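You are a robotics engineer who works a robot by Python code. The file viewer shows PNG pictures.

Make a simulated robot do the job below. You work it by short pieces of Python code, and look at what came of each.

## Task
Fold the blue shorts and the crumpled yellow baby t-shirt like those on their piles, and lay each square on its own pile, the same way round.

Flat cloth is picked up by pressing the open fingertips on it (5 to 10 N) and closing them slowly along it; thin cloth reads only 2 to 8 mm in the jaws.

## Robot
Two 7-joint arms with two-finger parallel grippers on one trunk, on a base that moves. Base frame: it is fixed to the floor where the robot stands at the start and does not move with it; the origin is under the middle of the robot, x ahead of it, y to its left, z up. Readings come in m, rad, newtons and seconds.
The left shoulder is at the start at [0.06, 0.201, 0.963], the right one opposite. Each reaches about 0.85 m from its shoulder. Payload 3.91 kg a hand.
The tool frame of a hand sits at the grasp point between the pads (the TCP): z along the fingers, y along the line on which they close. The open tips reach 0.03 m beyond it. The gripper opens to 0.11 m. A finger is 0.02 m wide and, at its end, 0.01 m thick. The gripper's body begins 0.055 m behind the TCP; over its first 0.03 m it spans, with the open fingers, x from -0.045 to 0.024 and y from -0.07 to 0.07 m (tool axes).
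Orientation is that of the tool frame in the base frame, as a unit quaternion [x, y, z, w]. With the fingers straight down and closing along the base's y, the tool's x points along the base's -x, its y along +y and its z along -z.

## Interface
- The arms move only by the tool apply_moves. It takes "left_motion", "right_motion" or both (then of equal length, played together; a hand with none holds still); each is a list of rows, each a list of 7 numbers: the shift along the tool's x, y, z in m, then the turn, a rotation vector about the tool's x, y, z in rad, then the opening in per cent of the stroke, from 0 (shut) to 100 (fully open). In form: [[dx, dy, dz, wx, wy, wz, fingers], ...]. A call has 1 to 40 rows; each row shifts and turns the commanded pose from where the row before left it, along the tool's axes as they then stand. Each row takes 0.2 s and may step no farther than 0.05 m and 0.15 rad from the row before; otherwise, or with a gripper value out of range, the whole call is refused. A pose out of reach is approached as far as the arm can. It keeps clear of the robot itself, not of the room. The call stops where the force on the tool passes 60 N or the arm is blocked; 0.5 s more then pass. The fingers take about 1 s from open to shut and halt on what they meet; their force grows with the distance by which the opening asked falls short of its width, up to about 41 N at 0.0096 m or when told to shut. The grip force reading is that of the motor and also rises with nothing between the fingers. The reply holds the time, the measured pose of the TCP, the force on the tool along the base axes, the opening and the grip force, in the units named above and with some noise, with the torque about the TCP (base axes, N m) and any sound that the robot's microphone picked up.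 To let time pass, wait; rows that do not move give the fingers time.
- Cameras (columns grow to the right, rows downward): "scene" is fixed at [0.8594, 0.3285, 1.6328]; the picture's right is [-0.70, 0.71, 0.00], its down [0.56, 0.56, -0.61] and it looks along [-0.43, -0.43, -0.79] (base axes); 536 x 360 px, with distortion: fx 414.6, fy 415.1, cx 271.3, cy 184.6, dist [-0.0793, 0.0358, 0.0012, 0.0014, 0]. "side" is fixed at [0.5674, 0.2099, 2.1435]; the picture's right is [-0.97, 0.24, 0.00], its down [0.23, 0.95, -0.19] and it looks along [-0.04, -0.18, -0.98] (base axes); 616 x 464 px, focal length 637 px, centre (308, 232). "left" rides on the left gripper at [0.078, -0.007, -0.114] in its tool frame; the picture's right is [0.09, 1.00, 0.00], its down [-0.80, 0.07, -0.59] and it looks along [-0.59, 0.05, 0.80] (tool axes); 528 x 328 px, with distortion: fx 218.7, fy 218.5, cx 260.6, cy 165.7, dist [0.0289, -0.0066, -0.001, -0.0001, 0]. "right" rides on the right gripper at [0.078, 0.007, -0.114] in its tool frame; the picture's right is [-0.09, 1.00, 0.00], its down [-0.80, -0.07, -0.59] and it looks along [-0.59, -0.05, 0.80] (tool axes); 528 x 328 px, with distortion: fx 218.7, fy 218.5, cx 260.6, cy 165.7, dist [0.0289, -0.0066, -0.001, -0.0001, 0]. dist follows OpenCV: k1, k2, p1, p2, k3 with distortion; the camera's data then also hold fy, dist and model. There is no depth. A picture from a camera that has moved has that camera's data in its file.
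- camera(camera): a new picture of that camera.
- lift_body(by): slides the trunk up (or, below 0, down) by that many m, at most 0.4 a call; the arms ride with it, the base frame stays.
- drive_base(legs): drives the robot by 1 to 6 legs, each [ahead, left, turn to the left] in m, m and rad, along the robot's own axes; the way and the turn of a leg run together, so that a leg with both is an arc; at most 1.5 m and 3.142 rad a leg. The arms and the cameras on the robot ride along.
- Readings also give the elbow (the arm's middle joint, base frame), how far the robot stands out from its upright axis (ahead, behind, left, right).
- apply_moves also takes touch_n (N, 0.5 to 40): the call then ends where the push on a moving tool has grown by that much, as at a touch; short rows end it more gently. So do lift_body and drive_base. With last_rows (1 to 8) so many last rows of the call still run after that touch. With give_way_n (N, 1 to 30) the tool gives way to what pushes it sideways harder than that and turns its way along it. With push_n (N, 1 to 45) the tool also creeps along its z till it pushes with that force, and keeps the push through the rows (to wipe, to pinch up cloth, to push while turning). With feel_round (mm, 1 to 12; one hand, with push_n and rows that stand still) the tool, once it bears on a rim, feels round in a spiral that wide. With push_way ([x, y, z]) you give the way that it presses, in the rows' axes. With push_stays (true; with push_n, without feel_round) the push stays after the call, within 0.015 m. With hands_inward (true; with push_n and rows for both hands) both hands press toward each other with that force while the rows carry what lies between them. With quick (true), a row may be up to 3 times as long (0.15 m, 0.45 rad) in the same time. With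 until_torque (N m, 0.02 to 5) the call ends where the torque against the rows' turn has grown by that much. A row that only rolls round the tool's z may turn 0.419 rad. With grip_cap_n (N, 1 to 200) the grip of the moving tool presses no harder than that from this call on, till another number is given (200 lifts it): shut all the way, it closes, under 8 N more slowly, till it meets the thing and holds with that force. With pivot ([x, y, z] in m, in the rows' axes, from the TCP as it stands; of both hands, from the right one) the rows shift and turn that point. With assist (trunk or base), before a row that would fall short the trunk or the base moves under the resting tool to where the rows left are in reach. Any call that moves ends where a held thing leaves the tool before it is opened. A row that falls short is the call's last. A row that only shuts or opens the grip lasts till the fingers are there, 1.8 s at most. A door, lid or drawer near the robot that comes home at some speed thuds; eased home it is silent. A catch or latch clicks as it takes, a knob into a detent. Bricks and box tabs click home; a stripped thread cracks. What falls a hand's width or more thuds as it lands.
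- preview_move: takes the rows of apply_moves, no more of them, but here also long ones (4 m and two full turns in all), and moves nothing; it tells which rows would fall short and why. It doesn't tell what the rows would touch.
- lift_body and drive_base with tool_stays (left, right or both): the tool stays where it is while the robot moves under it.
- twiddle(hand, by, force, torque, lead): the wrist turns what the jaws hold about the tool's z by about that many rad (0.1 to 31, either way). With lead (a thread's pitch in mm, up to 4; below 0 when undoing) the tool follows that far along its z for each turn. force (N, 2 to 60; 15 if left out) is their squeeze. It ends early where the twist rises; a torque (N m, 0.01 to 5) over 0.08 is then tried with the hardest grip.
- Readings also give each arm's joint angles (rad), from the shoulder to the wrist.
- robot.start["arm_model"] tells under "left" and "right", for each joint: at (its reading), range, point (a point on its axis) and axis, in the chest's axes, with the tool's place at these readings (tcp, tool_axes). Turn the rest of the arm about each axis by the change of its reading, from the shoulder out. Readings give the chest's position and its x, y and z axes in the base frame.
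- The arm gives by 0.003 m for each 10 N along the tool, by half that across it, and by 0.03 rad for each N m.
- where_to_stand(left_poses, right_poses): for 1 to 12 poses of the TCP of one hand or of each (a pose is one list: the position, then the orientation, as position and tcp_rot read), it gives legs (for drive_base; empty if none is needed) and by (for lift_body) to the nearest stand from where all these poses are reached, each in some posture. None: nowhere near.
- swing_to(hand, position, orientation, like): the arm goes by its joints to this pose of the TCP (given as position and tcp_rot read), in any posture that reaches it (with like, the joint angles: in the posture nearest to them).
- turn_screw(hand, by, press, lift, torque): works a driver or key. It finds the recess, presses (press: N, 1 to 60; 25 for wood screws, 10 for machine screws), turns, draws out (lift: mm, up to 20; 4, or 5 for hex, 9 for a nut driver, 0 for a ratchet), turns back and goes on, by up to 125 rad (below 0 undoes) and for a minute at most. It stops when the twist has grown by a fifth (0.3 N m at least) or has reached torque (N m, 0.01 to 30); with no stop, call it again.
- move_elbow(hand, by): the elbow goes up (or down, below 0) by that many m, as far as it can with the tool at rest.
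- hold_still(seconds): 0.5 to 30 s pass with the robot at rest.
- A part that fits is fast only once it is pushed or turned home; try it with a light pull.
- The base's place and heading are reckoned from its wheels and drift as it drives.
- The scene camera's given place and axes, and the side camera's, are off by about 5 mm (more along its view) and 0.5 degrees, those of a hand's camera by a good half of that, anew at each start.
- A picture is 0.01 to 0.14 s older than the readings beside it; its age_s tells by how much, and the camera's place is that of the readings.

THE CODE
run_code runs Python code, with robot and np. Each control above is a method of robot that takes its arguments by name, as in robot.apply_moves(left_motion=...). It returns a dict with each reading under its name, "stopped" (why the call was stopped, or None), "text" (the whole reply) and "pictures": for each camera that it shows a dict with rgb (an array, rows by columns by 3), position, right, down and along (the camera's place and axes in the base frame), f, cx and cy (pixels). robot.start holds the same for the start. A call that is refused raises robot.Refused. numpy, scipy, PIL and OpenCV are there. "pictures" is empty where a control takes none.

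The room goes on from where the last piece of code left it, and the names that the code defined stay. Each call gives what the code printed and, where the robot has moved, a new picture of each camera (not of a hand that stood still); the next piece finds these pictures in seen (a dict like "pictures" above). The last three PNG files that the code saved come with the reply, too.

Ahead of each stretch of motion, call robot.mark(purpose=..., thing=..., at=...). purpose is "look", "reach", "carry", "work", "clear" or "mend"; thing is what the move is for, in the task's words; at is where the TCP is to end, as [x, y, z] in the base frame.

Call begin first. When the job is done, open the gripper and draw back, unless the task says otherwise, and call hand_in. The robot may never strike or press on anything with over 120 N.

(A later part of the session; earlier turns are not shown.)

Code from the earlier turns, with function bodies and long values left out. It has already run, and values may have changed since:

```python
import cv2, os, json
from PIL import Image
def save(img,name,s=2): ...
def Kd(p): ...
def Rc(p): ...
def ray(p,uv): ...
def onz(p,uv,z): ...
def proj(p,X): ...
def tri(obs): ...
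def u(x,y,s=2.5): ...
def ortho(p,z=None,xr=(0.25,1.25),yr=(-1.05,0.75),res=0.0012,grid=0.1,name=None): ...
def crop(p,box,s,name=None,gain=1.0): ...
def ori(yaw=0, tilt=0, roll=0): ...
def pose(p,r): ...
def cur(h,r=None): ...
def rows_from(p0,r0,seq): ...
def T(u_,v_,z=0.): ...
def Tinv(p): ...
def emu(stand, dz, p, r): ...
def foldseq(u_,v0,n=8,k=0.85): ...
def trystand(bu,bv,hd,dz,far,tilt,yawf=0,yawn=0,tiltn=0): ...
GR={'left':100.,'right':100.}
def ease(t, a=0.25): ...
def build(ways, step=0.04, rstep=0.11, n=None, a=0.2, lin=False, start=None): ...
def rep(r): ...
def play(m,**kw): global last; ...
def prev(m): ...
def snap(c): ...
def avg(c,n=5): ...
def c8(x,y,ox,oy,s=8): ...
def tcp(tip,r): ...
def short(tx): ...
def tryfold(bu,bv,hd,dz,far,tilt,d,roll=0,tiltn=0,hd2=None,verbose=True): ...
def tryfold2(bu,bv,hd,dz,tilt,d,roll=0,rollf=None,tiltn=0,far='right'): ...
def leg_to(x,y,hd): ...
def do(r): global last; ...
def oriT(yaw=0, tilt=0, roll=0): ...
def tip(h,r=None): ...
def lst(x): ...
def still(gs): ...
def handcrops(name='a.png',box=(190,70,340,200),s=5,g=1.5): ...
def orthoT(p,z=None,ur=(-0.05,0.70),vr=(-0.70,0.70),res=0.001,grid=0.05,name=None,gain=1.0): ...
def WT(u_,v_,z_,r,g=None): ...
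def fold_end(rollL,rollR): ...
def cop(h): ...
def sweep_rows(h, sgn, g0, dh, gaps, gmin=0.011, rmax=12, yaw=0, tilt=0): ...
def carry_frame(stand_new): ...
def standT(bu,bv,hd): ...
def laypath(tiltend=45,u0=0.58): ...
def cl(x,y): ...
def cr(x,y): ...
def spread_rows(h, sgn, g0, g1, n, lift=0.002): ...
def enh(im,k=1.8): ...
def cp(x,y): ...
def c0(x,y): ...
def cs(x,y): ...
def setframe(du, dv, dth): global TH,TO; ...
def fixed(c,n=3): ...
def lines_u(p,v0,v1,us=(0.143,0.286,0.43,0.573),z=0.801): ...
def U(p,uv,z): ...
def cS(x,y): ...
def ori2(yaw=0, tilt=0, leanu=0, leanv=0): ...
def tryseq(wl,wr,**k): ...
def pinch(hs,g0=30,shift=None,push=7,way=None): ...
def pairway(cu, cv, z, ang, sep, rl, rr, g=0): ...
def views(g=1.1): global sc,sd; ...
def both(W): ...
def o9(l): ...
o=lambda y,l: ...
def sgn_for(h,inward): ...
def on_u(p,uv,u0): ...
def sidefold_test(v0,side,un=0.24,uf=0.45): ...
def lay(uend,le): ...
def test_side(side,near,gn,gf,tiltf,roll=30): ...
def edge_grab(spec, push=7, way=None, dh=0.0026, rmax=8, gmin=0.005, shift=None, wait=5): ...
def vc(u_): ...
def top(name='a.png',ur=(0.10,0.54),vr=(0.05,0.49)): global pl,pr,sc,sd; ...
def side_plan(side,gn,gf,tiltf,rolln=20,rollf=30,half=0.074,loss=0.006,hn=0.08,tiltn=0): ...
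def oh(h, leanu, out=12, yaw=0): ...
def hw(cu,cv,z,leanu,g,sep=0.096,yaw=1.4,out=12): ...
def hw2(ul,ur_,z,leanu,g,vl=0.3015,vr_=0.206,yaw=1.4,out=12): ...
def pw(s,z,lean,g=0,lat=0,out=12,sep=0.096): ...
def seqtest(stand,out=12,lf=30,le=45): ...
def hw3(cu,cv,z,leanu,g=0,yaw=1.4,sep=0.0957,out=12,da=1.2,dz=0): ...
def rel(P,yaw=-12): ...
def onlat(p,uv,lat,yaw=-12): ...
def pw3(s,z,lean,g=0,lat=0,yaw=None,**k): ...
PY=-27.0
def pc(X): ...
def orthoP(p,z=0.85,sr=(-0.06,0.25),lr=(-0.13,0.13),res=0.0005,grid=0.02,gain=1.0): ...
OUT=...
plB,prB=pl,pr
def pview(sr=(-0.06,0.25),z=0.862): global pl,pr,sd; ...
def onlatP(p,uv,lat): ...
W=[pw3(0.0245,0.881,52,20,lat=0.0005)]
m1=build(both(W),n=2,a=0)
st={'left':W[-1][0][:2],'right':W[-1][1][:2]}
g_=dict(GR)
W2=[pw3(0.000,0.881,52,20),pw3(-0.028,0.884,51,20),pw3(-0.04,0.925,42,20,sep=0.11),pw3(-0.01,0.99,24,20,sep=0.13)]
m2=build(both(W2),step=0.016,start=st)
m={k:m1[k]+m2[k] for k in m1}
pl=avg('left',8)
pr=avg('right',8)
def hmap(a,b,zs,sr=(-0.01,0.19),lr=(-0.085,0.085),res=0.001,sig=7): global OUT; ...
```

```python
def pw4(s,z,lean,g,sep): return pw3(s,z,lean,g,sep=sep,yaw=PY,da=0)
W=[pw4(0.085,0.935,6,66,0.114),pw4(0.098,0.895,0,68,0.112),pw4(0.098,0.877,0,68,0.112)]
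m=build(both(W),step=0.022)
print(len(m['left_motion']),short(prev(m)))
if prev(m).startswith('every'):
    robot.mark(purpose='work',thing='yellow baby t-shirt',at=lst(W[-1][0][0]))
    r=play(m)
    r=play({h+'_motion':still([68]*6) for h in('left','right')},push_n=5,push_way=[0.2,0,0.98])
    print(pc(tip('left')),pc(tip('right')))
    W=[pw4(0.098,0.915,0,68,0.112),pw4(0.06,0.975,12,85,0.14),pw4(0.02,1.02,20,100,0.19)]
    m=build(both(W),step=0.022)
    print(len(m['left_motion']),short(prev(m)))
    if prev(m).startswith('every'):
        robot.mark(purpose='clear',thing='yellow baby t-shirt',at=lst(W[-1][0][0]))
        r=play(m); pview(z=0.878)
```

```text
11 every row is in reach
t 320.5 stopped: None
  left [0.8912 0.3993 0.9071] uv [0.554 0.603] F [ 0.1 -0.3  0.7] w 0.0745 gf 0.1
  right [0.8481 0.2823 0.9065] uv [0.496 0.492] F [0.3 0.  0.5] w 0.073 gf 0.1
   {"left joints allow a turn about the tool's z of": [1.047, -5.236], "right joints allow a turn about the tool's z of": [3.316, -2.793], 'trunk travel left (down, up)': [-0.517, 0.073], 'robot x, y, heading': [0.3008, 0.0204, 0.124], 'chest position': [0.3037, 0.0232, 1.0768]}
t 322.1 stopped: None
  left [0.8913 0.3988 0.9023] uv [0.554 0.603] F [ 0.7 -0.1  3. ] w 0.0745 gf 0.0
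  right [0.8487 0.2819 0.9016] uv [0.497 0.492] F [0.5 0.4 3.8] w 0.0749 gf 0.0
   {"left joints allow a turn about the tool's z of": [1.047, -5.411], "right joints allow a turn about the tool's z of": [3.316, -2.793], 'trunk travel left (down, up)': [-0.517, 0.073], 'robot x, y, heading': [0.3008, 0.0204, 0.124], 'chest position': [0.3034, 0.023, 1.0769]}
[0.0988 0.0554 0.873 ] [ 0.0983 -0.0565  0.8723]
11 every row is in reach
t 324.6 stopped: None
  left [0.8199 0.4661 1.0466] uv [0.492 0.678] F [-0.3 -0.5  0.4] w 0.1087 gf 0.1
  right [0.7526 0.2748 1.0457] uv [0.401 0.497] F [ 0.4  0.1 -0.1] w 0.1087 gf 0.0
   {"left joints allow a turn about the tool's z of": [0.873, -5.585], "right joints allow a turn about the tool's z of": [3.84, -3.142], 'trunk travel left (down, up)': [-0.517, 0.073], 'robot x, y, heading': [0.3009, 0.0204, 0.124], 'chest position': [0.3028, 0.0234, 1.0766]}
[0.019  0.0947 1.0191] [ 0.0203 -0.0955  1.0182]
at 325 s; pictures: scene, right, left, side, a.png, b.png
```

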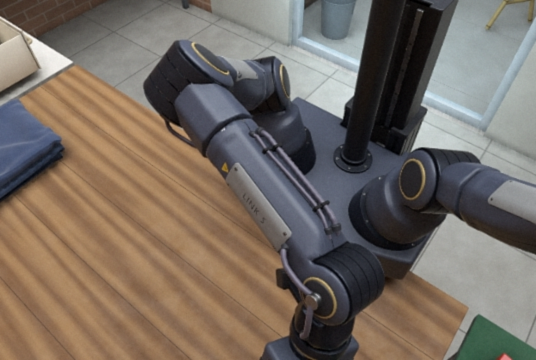

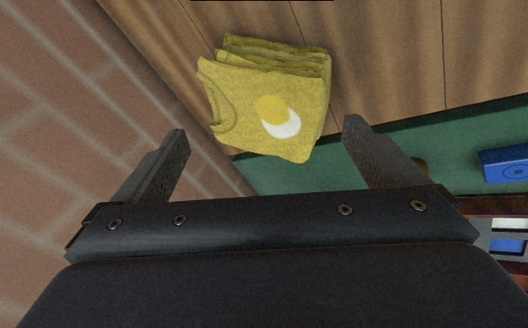

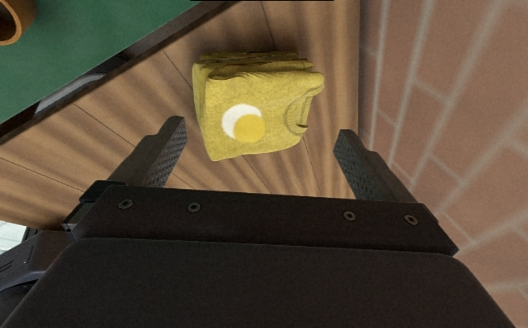

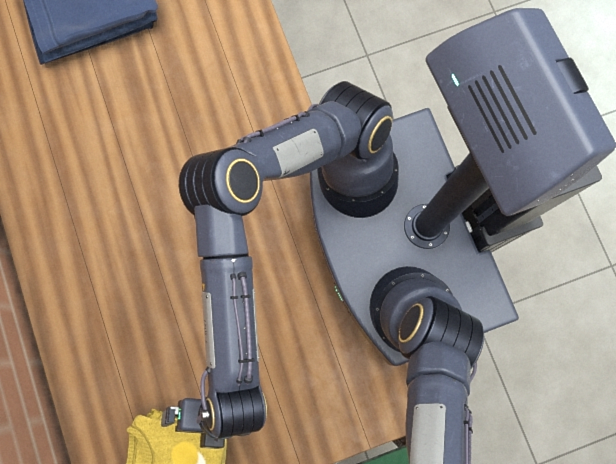

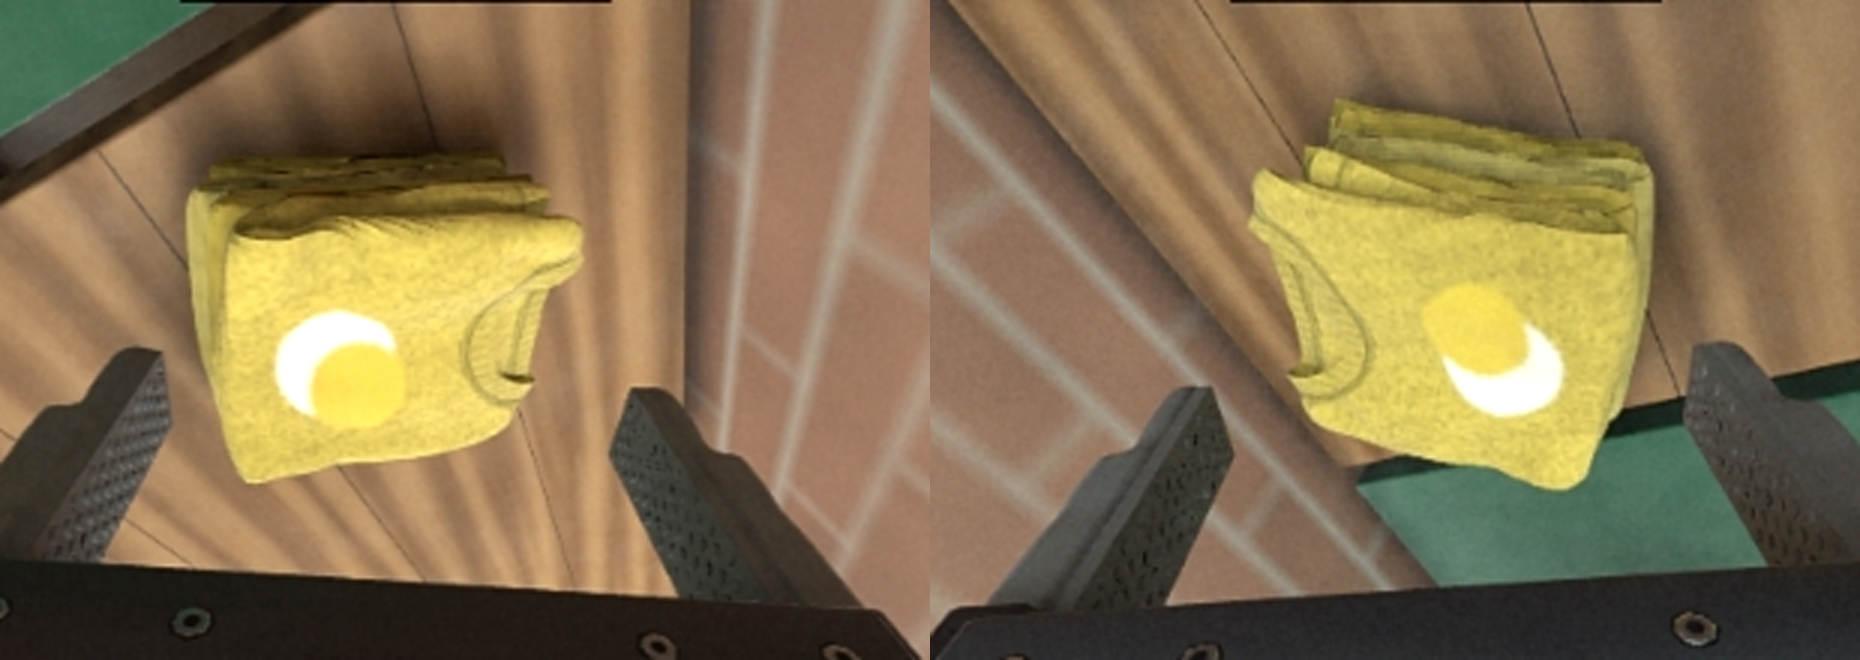

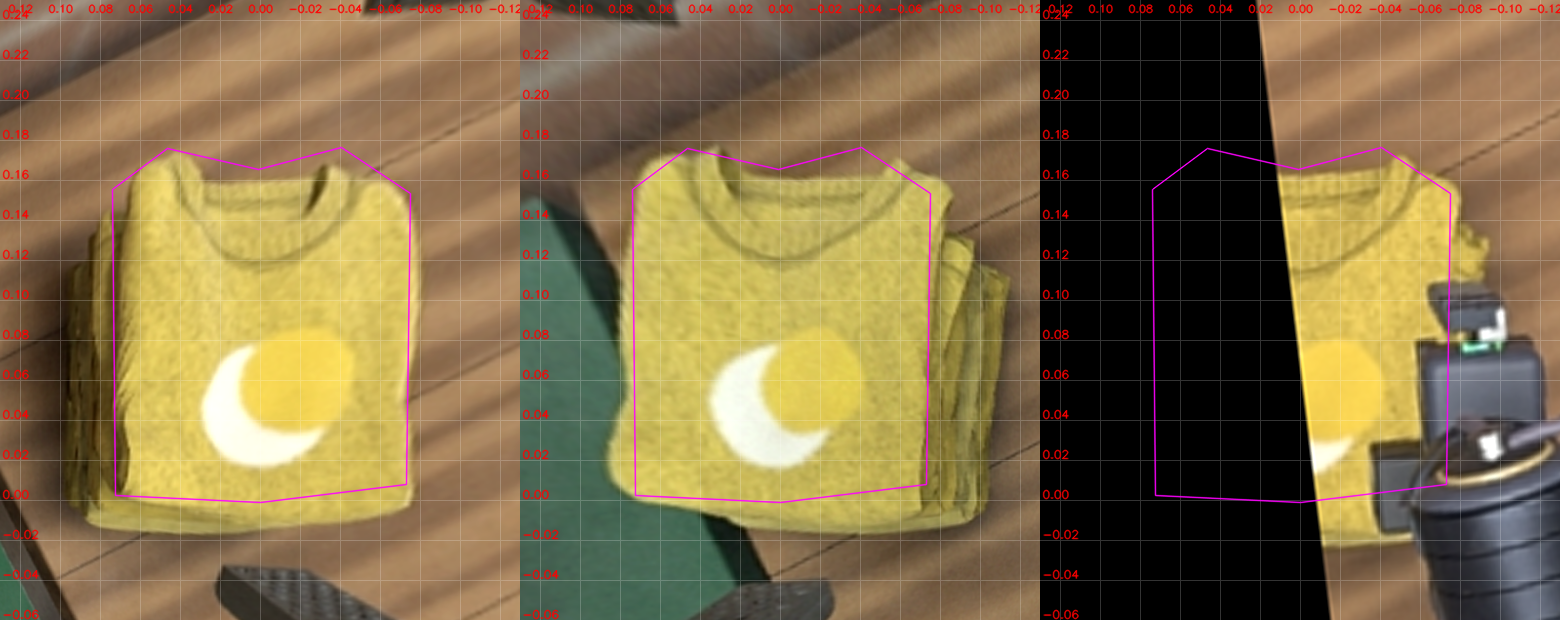

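```python
pl=avg('left',8); pr=avg('right',8)
H,C=hmap(pl,pr,np.arange(0.858,0.900,0.0007))
for i in range(25,200,15):
    print('s=%.3f'%(0.19-i*0.001),' '.join(('%4d'%round((H[i,j]-0.801)*1000) if C[i,j]>0.5 else '   .') for j in range(20,160,13)))
W=[hw3(0.30,0.47,1.05,12,100,yaw=-12,sep=0.26,da=0)]
m=build(both(W),step=0.03)
print(len(m['left_motion']),short(prev(m)))
if prev(m).startswith('every'):
    robot.mark(purpose='clear',thing='yellow baby t-shirt',at=lst(W[-1][0][0]))
    r=play(m)
sd=fixed('side',6); sc=fixed('scene',6)
s0=robot.start['pictures']
Image.fromarray(np.vstack([np.hstack([crop(s0['side'],(0,0,220,110),3.5,None,1.2),crop(sd,(0,0,220,110),3.5,None,1.2)]),np.hstack([crop(s0['side'],(60,354,280,464),3.5,None,1.0),crop(sd,(60,354,280,464),3.5,None,1.0)])])).save('a.png')
Image.fromarray(np.hstack([crop(s0['scene'],(0,0,150,220),4,None,1.3),crop(sc,(0,0,150,220),4,None,1.3)])).save('b.png')
```

```text
s=0.165   94   82    .    .    .   65   70   69    .    .    .
s=0.150   82    .   79    .    .   65   75    .    .    .    .
s=0.135   82    .    .    .    .   76    .    .    .    .    .
s=0.120   82    .    .    .   75   76   79   79   79    .    .
s=0.105    .   89    .    .   77   77   79   82   82   81   80
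s=0.090   84   89    .    .    .   77   77   82   82   82    .
s=0.075   83    .    .    .   77   77   77   82   82   82    .
s=0.060   82   84    .   82   77   77    .   81   80   80    .
s=0.045    .   82   81   80   76   77   79   81   79   79    .
s=0.030   87    .   80   79   78   77   80   81   81   81   80
s=0.015   89    .   82   79   79   79   79   80   81   82    .
s=0.000   85   85   83   82   80   79   79   78   79   82    .
9 every row is in reach
t 327.5 stopped: None
  left [0.6617 0.3711 1.0788] uv [0.323 0.604] F [ 0.  -0.4  0.3] w 0.1087 gf 0.1
  right [0.6394 0.1009 1.0802] uv [0.267 0.339] F [0.1 0.3 0.1] w 0.1087 gf 0.1
   {"left joints allow a turn about the tool's z of": [1.047, -4.887], "right joints allow a turn about the tool's z of": [3.316, -3.316], 'trunk travel left (down, up)': [-0.517, 0.073], 'robot x, y, heading': [0.3008, 0.0204, 0.124], 'chest position': [0.3021, 0.0223, 1.0772]}
at 328 s; pictures: scene, right, left, side, a.png, b.png
```

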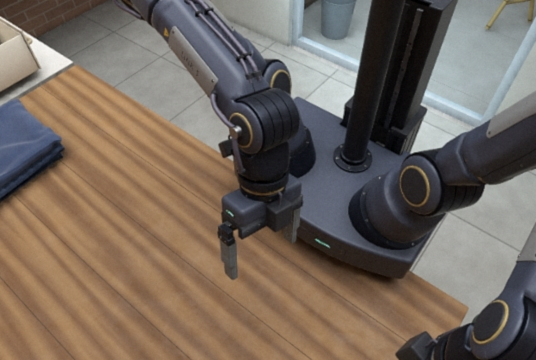

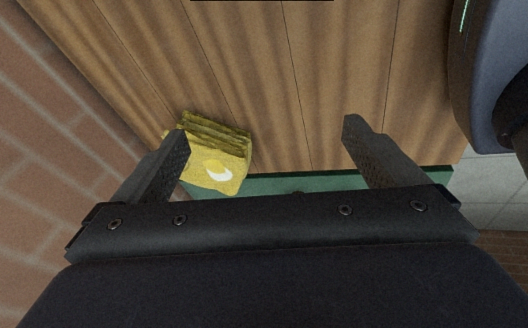

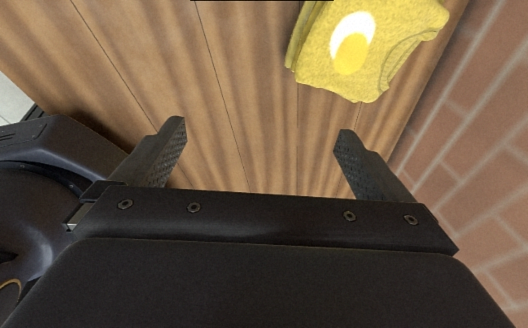

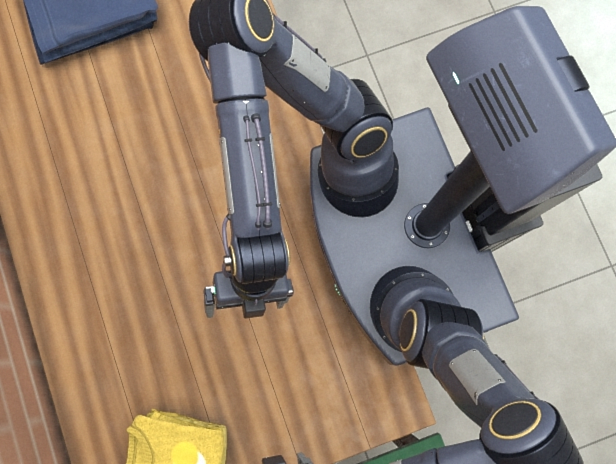

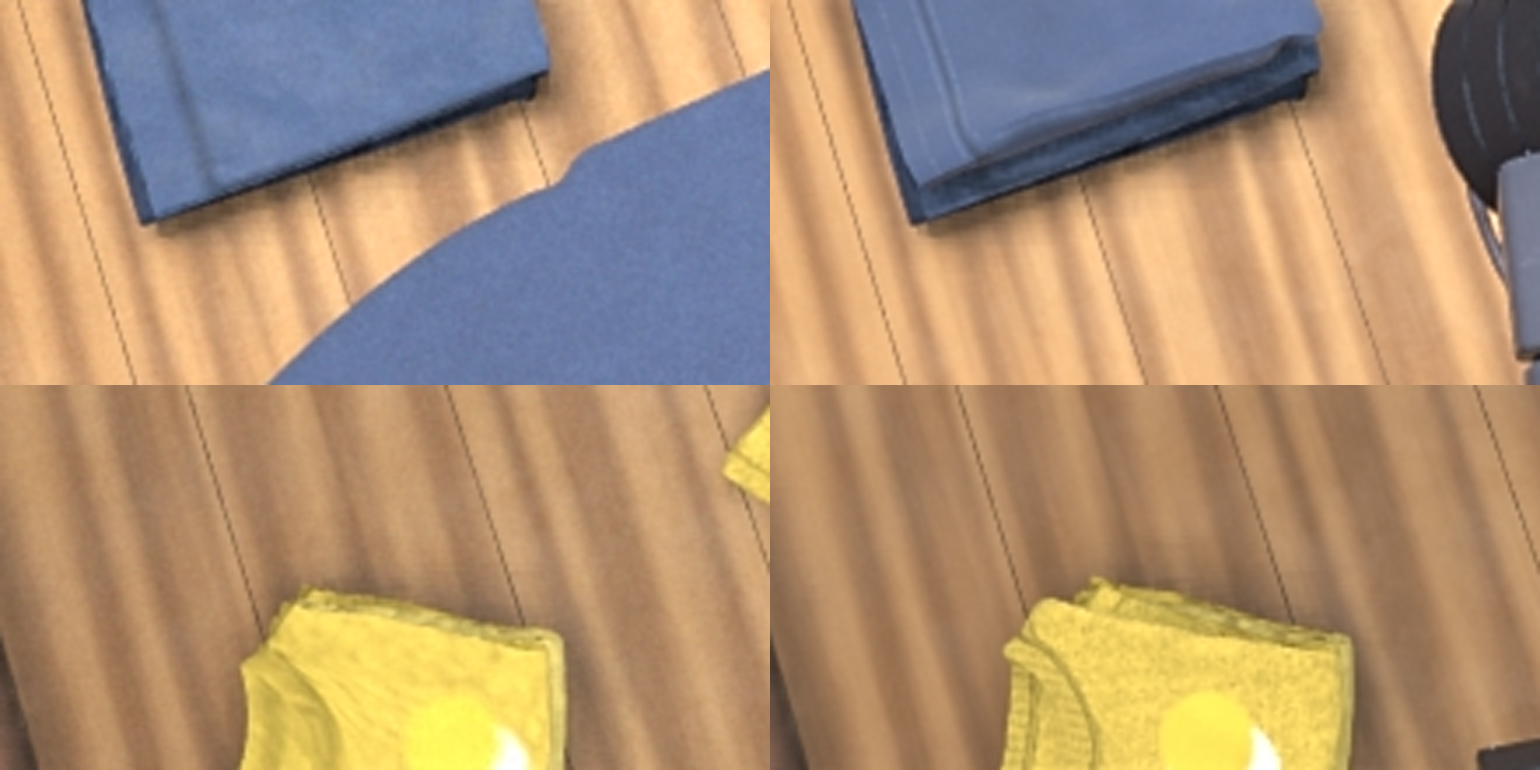

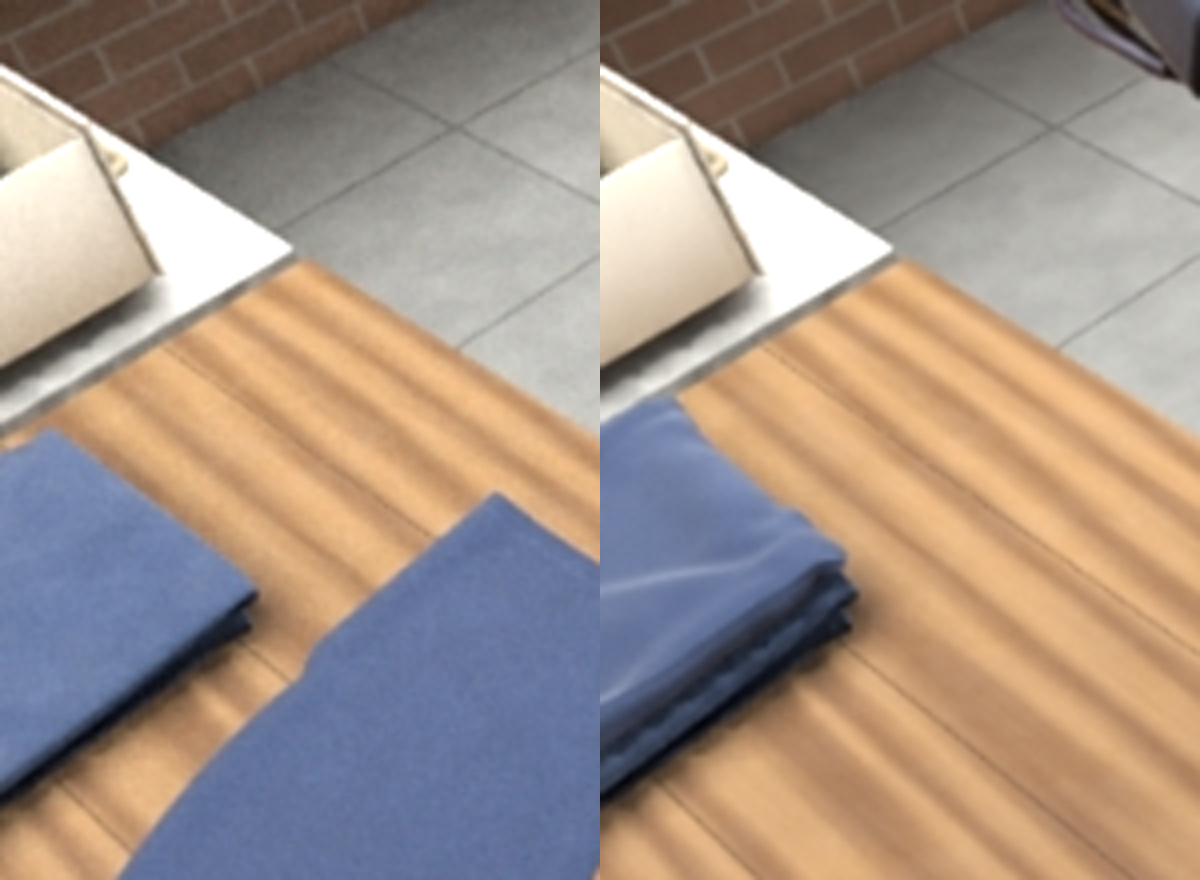

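Request:
hand_in()

```text
Handed in.
```

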